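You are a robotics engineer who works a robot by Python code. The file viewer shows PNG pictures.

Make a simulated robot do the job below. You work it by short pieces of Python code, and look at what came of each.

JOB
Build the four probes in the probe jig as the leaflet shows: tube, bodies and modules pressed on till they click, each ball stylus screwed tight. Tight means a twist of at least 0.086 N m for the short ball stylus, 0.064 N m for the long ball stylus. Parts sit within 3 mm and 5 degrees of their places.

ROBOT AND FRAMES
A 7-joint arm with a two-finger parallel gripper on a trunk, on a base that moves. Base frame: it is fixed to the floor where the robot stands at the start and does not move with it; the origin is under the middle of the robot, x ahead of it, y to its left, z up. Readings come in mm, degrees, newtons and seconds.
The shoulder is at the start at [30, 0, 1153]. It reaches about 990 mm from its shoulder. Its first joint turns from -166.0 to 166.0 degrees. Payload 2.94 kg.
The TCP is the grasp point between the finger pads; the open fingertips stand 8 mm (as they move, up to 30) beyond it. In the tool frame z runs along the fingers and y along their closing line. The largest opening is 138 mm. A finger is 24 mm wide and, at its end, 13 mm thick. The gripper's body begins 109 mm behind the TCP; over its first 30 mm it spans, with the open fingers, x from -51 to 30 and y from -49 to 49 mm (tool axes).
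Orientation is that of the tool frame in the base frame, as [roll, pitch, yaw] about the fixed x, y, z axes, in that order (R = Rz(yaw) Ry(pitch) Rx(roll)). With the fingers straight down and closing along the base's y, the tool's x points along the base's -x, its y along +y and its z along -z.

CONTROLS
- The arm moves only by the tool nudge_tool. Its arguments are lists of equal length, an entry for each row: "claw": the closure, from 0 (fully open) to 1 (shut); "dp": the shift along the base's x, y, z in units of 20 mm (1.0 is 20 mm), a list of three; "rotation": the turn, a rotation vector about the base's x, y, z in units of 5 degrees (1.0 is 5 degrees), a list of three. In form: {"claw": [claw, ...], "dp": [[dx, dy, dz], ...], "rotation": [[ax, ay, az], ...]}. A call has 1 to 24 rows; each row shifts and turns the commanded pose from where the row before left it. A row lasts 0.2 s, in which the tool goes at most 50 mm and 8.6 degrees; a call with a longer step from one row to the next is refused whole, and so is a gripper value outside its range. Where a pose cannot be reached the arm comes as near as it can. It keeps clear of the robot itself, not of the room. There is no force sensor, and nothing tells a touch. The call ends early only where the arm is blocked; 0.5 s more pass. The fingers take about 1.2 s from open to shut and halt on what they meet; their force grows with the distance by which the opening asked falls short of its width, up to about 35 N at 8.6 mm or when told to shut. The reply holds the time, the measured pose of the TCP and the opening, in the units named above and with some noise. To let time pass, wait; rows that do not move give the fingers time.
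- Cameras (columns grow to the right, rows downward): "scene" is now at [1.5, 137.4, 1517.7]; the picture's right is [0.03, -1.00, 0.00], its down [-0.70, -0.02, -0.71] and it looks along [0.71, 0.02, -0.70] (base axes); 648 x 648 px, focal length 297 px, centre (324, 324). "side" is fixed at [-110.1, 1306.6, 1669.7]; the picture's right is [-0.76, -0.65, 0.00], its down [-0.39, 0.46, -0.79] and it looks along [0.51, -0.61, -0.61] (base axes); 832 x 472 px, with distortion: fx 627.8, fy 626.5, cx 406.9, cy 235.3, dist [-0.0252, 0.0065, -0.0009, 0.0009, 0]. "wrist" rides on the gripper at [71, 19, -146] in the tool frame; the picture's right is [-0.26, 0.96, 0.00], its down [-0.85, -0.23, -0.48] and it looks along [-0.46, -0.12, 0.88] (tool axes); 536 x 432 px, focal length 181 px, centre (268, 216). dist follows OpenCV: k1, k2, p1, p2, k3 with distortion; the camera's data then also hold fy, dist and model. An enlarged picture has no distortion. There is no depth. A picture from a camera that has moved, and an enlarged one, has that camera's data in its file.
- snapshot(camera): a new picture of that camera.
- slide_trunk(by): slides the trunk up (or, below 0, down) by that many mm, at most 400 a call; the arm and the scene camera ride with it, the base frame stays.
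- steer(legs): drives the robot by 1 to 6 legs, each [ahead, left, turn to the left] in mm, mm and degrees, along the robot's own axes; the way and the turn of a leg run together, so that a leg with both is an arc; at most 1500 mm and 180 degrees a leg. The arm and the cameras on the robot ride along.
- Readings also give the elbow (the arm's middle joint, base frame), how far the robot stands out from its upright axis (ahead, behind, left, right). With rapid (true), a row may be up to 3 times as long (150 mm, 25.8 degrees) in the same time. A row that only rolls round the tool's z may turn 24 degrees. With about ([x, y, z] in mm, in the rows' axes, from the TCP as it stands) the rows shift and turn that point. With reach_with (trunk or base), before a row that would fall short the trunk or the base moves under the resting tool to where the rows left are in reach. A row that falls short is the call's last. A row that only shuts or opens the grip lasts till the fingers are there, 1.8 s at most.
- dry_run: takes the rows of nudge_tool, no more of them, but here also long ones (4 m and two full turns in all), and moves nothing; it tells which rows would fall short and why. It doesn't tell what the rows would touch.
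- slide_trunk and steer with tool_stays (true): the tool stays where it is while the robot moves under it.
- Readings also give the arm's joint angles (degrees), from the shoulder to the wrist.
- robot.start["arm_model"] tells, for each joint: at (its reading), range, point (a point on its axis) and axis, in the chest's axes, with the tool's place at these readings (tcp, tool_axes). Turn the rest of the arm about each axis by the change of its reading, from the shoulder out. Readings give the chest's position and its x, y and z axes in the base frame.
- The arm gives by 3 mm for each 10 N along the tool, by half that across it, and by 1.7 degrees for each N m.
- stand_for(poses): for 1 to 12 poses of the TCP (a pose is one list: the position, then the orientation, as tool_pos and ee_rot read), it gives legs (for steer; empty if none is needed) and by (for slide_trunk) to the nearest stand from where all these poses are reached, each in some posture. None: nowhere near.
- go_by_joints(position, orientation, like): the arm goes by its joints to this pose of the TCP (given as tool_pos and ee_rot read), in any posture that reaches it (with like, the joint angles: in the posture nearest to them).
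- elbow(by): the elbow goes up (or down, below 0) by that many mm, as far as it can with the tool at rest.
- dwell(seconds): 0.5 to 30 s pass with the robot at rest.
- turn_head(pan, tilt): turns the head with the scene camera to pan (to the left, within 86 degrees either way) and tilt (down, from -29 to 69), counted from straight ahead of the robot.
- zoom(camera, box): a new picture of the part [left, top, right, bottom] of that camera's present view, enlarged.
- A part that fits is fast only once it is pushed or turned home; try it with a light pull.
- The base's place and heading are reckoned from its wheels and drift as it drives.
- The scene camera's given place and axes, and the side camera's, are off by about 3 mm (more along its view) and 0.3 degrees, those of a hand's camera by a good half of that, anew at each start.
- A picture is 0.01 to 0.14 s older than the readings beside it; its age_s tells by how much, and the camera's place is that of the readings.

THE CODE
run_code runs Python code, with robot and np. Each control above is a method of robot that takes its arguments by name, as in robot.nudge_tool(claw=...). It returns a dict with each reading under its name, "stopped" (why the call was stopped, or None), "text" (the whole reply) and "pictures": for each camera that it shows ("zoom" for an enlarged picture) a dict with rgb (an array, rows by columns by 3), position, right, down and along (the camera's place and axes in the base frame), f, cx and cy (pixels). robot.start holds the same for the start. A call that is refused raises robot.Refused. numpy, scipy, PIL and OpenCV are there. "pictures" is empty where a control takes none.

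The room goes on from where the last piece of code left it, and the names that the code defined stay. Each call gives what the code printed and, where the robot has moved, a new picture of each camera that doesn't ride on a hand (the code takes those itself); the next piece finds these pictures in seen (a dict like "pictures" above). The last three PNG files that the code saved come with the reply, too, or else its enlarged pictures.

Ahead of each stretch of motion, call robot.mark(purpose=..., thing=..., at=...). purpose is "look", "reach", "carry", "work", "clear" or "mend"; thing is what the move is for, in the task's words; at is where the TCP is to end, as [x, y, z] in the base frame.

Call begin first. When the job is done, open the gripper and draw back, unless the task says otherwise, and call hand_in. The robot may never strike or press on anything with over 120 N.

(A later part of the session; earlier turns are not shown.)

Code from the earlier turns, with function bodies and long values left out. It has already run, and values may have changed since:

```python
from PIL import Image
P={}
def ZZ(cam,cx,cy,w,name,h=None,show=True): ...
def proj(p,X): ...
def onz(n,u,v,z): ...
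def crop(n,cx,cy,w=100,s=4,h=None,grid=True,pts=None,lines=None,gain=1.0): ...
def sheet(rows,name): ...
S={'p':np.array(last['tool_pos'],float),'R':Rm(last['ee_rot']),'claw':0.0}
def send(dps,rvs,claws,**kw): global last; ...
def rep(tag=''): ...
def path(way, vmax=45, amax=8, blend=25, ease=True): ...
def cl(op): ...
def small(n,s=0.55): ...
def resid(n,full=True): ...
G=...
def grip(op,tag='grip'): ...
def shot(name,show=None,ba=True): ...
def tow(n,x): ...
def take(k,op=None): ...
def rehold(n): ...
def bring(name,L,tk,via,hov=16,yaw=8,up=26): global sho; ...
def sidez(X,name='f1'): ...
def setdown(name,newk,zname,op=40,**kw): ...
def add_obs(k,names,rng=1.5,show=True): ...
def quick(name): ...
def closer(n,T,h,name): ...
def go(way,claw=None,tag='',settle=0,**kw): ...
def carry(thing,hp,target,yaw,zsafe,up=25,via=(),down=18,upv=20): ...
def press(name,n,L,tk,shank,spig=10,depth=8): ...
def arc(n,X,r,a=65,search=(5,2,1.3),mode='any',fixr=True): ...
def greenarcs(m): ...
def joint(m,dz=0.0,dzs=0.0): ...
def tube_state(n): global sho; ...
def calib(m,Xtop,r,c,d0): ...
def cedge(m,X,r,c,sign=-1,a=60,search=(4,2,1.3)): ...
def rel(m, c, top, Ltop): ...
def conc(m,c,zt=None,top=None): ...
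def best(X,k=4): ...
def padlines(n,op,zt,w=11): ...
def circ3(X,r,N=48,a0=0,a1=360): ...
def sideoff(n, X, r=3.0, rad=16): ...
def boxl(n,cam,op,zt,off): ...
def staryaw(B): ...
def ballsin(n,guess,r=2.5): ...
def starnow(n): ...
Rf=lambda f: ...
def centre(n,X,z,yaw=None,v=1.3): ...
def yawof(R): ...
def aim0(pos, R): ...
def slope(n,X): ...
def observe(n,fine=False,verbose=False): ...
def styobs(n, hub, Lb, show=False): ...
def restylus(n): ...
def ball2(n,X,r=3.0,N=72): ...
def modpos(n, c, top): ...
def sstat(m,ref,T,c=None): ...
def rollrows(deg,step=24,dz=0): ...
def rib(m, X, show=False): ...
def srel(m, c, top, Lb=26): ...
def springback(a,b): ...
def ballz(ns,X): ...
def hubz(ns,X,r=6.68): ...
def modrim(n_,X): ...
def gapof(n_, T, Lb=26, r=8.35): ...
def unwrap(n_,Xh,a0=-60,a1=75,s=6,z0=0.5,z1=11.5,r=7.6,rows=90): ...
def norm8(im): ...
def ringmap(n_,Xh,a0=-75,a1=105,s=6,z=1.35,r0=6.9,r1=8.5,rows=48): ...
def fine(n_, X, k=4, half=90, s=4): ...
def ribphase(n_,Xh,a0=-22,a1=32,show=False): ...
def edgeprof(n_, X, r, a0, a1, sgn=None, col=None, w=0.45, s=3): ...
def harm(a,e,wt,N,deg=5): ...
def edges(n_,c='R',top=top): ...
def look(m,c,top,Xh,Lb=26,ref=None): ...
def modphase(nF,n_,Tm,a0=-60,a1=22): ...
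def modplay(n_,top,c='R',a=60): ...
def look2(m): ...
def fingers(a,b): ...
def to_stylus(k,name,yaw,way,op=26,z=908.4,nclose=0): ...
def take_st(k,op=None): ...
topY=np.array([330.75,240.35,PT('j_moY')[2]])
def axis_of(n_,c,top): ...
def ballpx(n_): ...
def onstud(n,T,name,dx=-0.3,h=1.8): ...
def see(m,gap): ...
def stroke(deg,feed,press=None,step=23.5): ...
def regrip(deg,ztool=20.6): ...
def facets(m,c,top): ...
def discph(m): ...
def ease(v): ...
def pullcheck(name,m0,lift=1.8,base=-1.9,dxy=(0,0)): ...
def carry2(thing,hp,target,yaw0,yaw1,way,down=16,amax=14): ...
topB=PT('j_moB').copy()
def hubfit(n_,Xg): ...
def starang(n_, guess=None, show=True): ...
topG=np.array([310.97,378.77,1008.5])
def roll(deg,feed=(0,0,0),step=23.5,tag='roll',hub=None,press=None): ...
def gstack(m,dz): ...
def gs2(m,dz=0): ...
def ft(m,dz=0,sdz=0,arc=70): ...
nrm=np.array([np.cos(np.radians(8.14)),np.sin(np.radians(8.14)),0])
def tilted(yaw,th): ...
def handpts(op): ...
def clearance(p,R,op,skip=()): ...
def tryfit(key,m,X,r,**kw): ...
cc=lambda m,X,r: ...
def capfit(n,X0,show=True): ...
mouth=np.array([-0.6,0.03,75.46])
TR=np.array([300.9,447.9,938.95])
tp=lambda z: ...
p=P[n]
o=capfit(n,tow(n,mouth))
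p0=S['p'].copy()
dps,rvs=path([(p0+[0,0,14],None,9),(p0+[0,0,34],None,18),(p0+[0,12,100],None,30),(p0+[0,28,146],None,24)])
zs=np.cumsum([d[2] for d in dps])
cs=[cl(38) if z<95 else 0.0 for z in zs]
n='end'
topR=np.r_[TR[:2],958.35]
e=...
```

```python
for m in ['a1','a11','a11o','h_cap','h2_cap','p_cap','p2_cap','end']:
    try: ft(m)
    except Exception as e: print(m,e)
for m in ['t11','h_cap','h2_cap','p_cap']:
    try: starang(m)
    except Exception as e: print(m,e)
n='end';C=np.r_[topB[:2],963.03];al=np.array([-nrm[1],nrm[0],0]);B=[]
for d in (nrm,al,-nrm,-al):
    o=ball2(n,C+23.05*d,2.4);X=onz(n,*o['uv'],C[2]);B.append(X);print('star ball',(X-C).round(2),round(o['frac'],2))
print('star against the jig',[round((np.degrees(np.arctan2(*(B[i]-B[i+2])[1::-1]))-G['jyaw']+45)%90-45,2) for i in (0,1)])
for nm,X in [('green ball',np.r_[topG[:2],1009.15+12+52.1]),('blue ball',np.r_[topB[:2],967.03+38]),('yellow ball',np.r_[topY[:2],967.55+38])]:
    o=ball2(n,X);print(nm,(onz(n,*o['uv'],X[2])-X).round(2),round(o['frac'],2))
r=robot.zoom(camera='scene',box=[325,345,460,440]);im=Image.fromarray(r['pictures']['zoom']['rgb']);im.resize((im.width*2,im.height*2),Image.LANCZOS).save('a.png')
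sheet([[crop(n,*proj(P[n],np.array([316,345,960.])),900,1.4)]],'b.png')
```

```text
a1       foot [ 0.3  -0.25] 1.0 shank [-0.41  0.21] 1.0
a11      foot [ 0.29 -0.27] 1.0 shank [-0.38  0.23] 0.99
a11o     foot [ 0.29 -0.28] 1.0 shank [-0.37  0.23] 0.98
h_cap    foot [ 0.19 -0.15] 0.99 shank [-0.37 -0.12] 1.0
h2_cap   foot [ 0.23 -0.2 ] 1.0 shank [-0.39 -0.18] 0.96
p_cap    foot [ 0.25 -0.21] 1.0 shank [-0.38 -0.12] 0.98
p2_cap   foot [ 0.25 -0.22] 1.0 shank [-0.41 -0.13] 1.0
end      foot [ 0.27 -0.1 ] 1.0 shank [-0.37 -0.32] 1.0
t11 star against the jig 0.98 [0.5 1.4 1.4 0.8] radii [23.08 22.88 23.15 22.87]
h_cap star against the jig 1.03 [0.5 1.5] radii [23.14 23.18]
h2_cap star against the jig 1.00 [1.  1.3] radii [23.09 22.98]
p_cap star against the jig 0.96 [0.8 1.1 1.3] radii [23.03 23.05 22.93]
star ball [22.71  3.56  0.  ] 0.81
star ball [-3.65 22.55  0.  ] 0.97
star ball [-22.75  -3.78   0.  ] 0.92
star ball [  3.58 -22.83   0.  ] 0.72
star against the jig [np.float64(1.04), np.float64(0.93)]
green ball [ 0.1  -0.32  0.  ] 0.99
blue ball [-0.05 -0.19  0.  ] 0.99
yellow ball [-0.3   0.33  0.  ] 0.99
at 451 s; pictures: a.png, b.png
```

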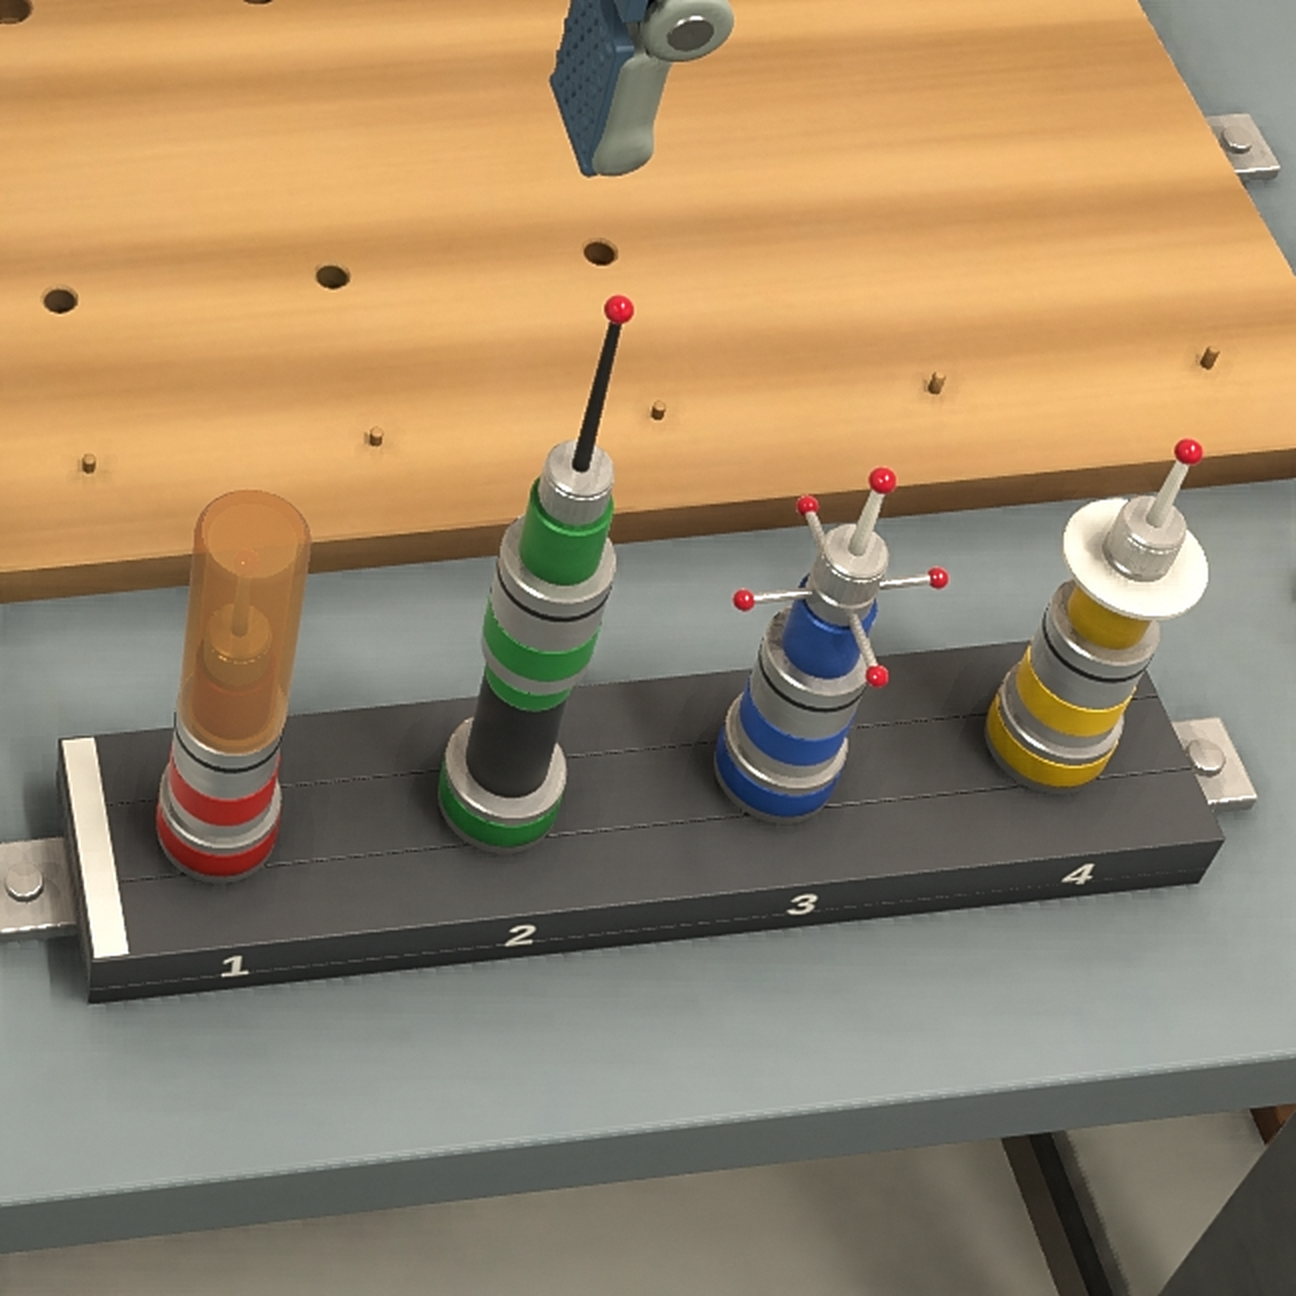

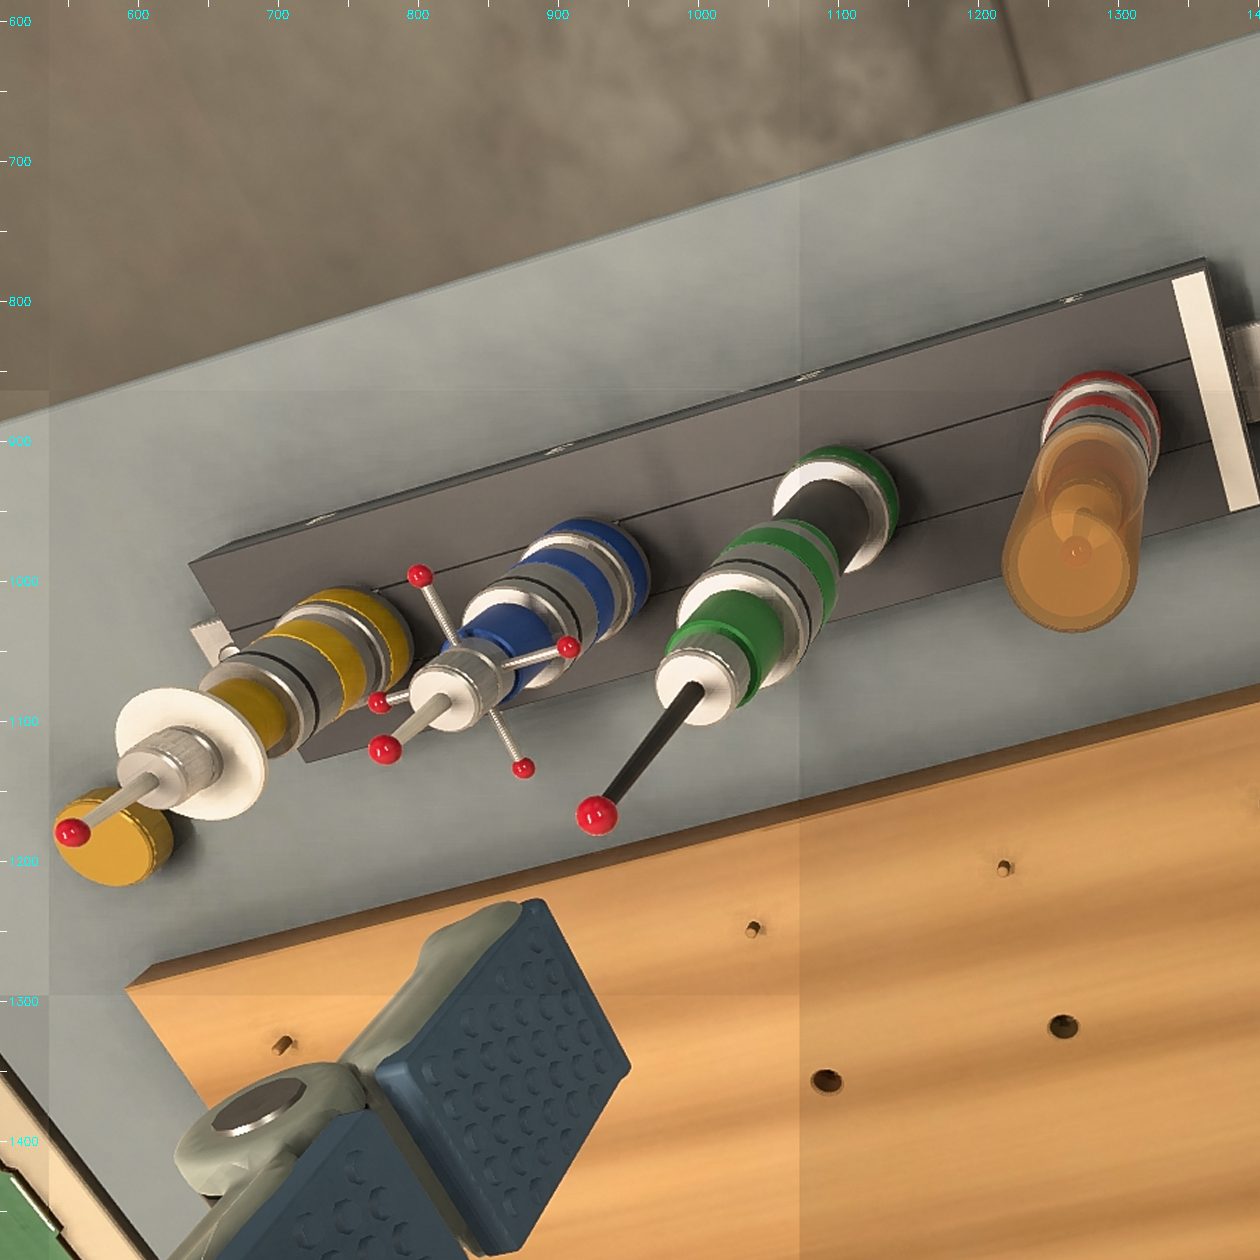

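```python
rows=(np.array([[14,8,3],[26,16,8],[26,16,8],[12,8,4]])/20).tolist();z=[[0,0,0]]*4
r=robot.dry_run(claw=[0.0]*4,dp=rows,rotation=z);print(r['text'][:300])
if 'every row is in reach' in r['text']:
    robot.mark(purpose='clear',thing='the finished probes',at=[377,514,1158])
    r=robot.nudge_tool(claw=[0.0]*4,dp=rows,rotation=z);print(r['stopped'],r['tool_pos'],r['opening'])
ZZ('side',556,218,220,'f1')
```

```text
every row is in reach
None [377.5, 515.9, 1155.7] 137.6
at 453 s; pictures: scene, side, f1.png
```

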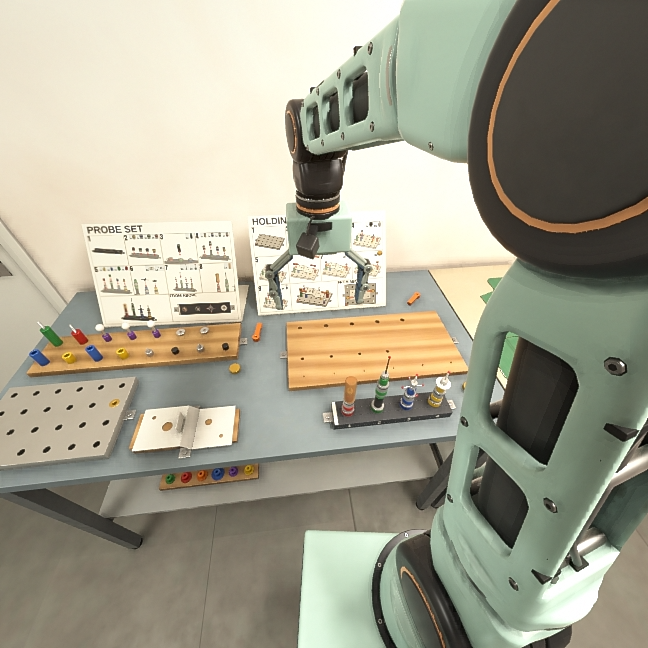

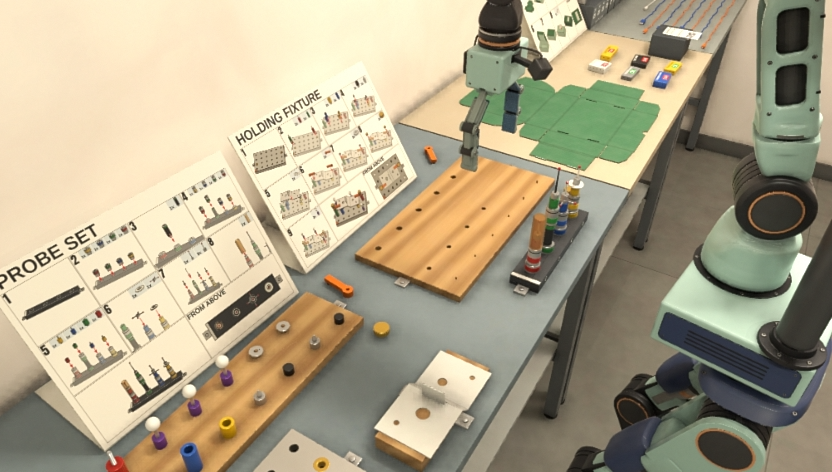

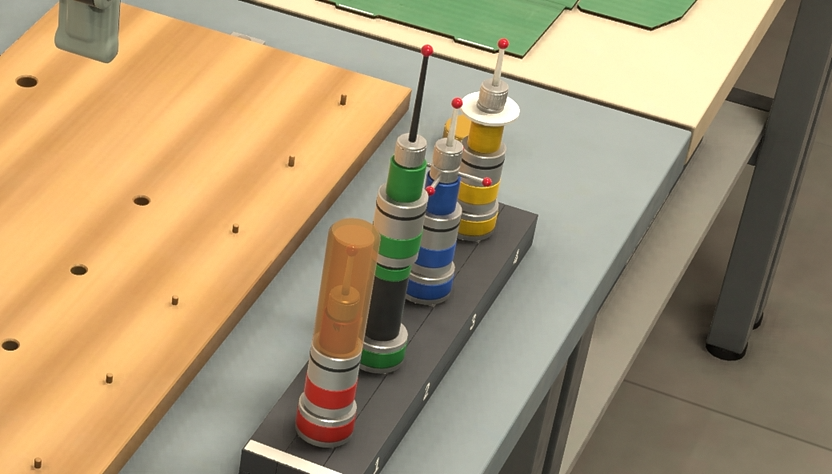

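Request:
hand_in()

```text
Handed in.
```

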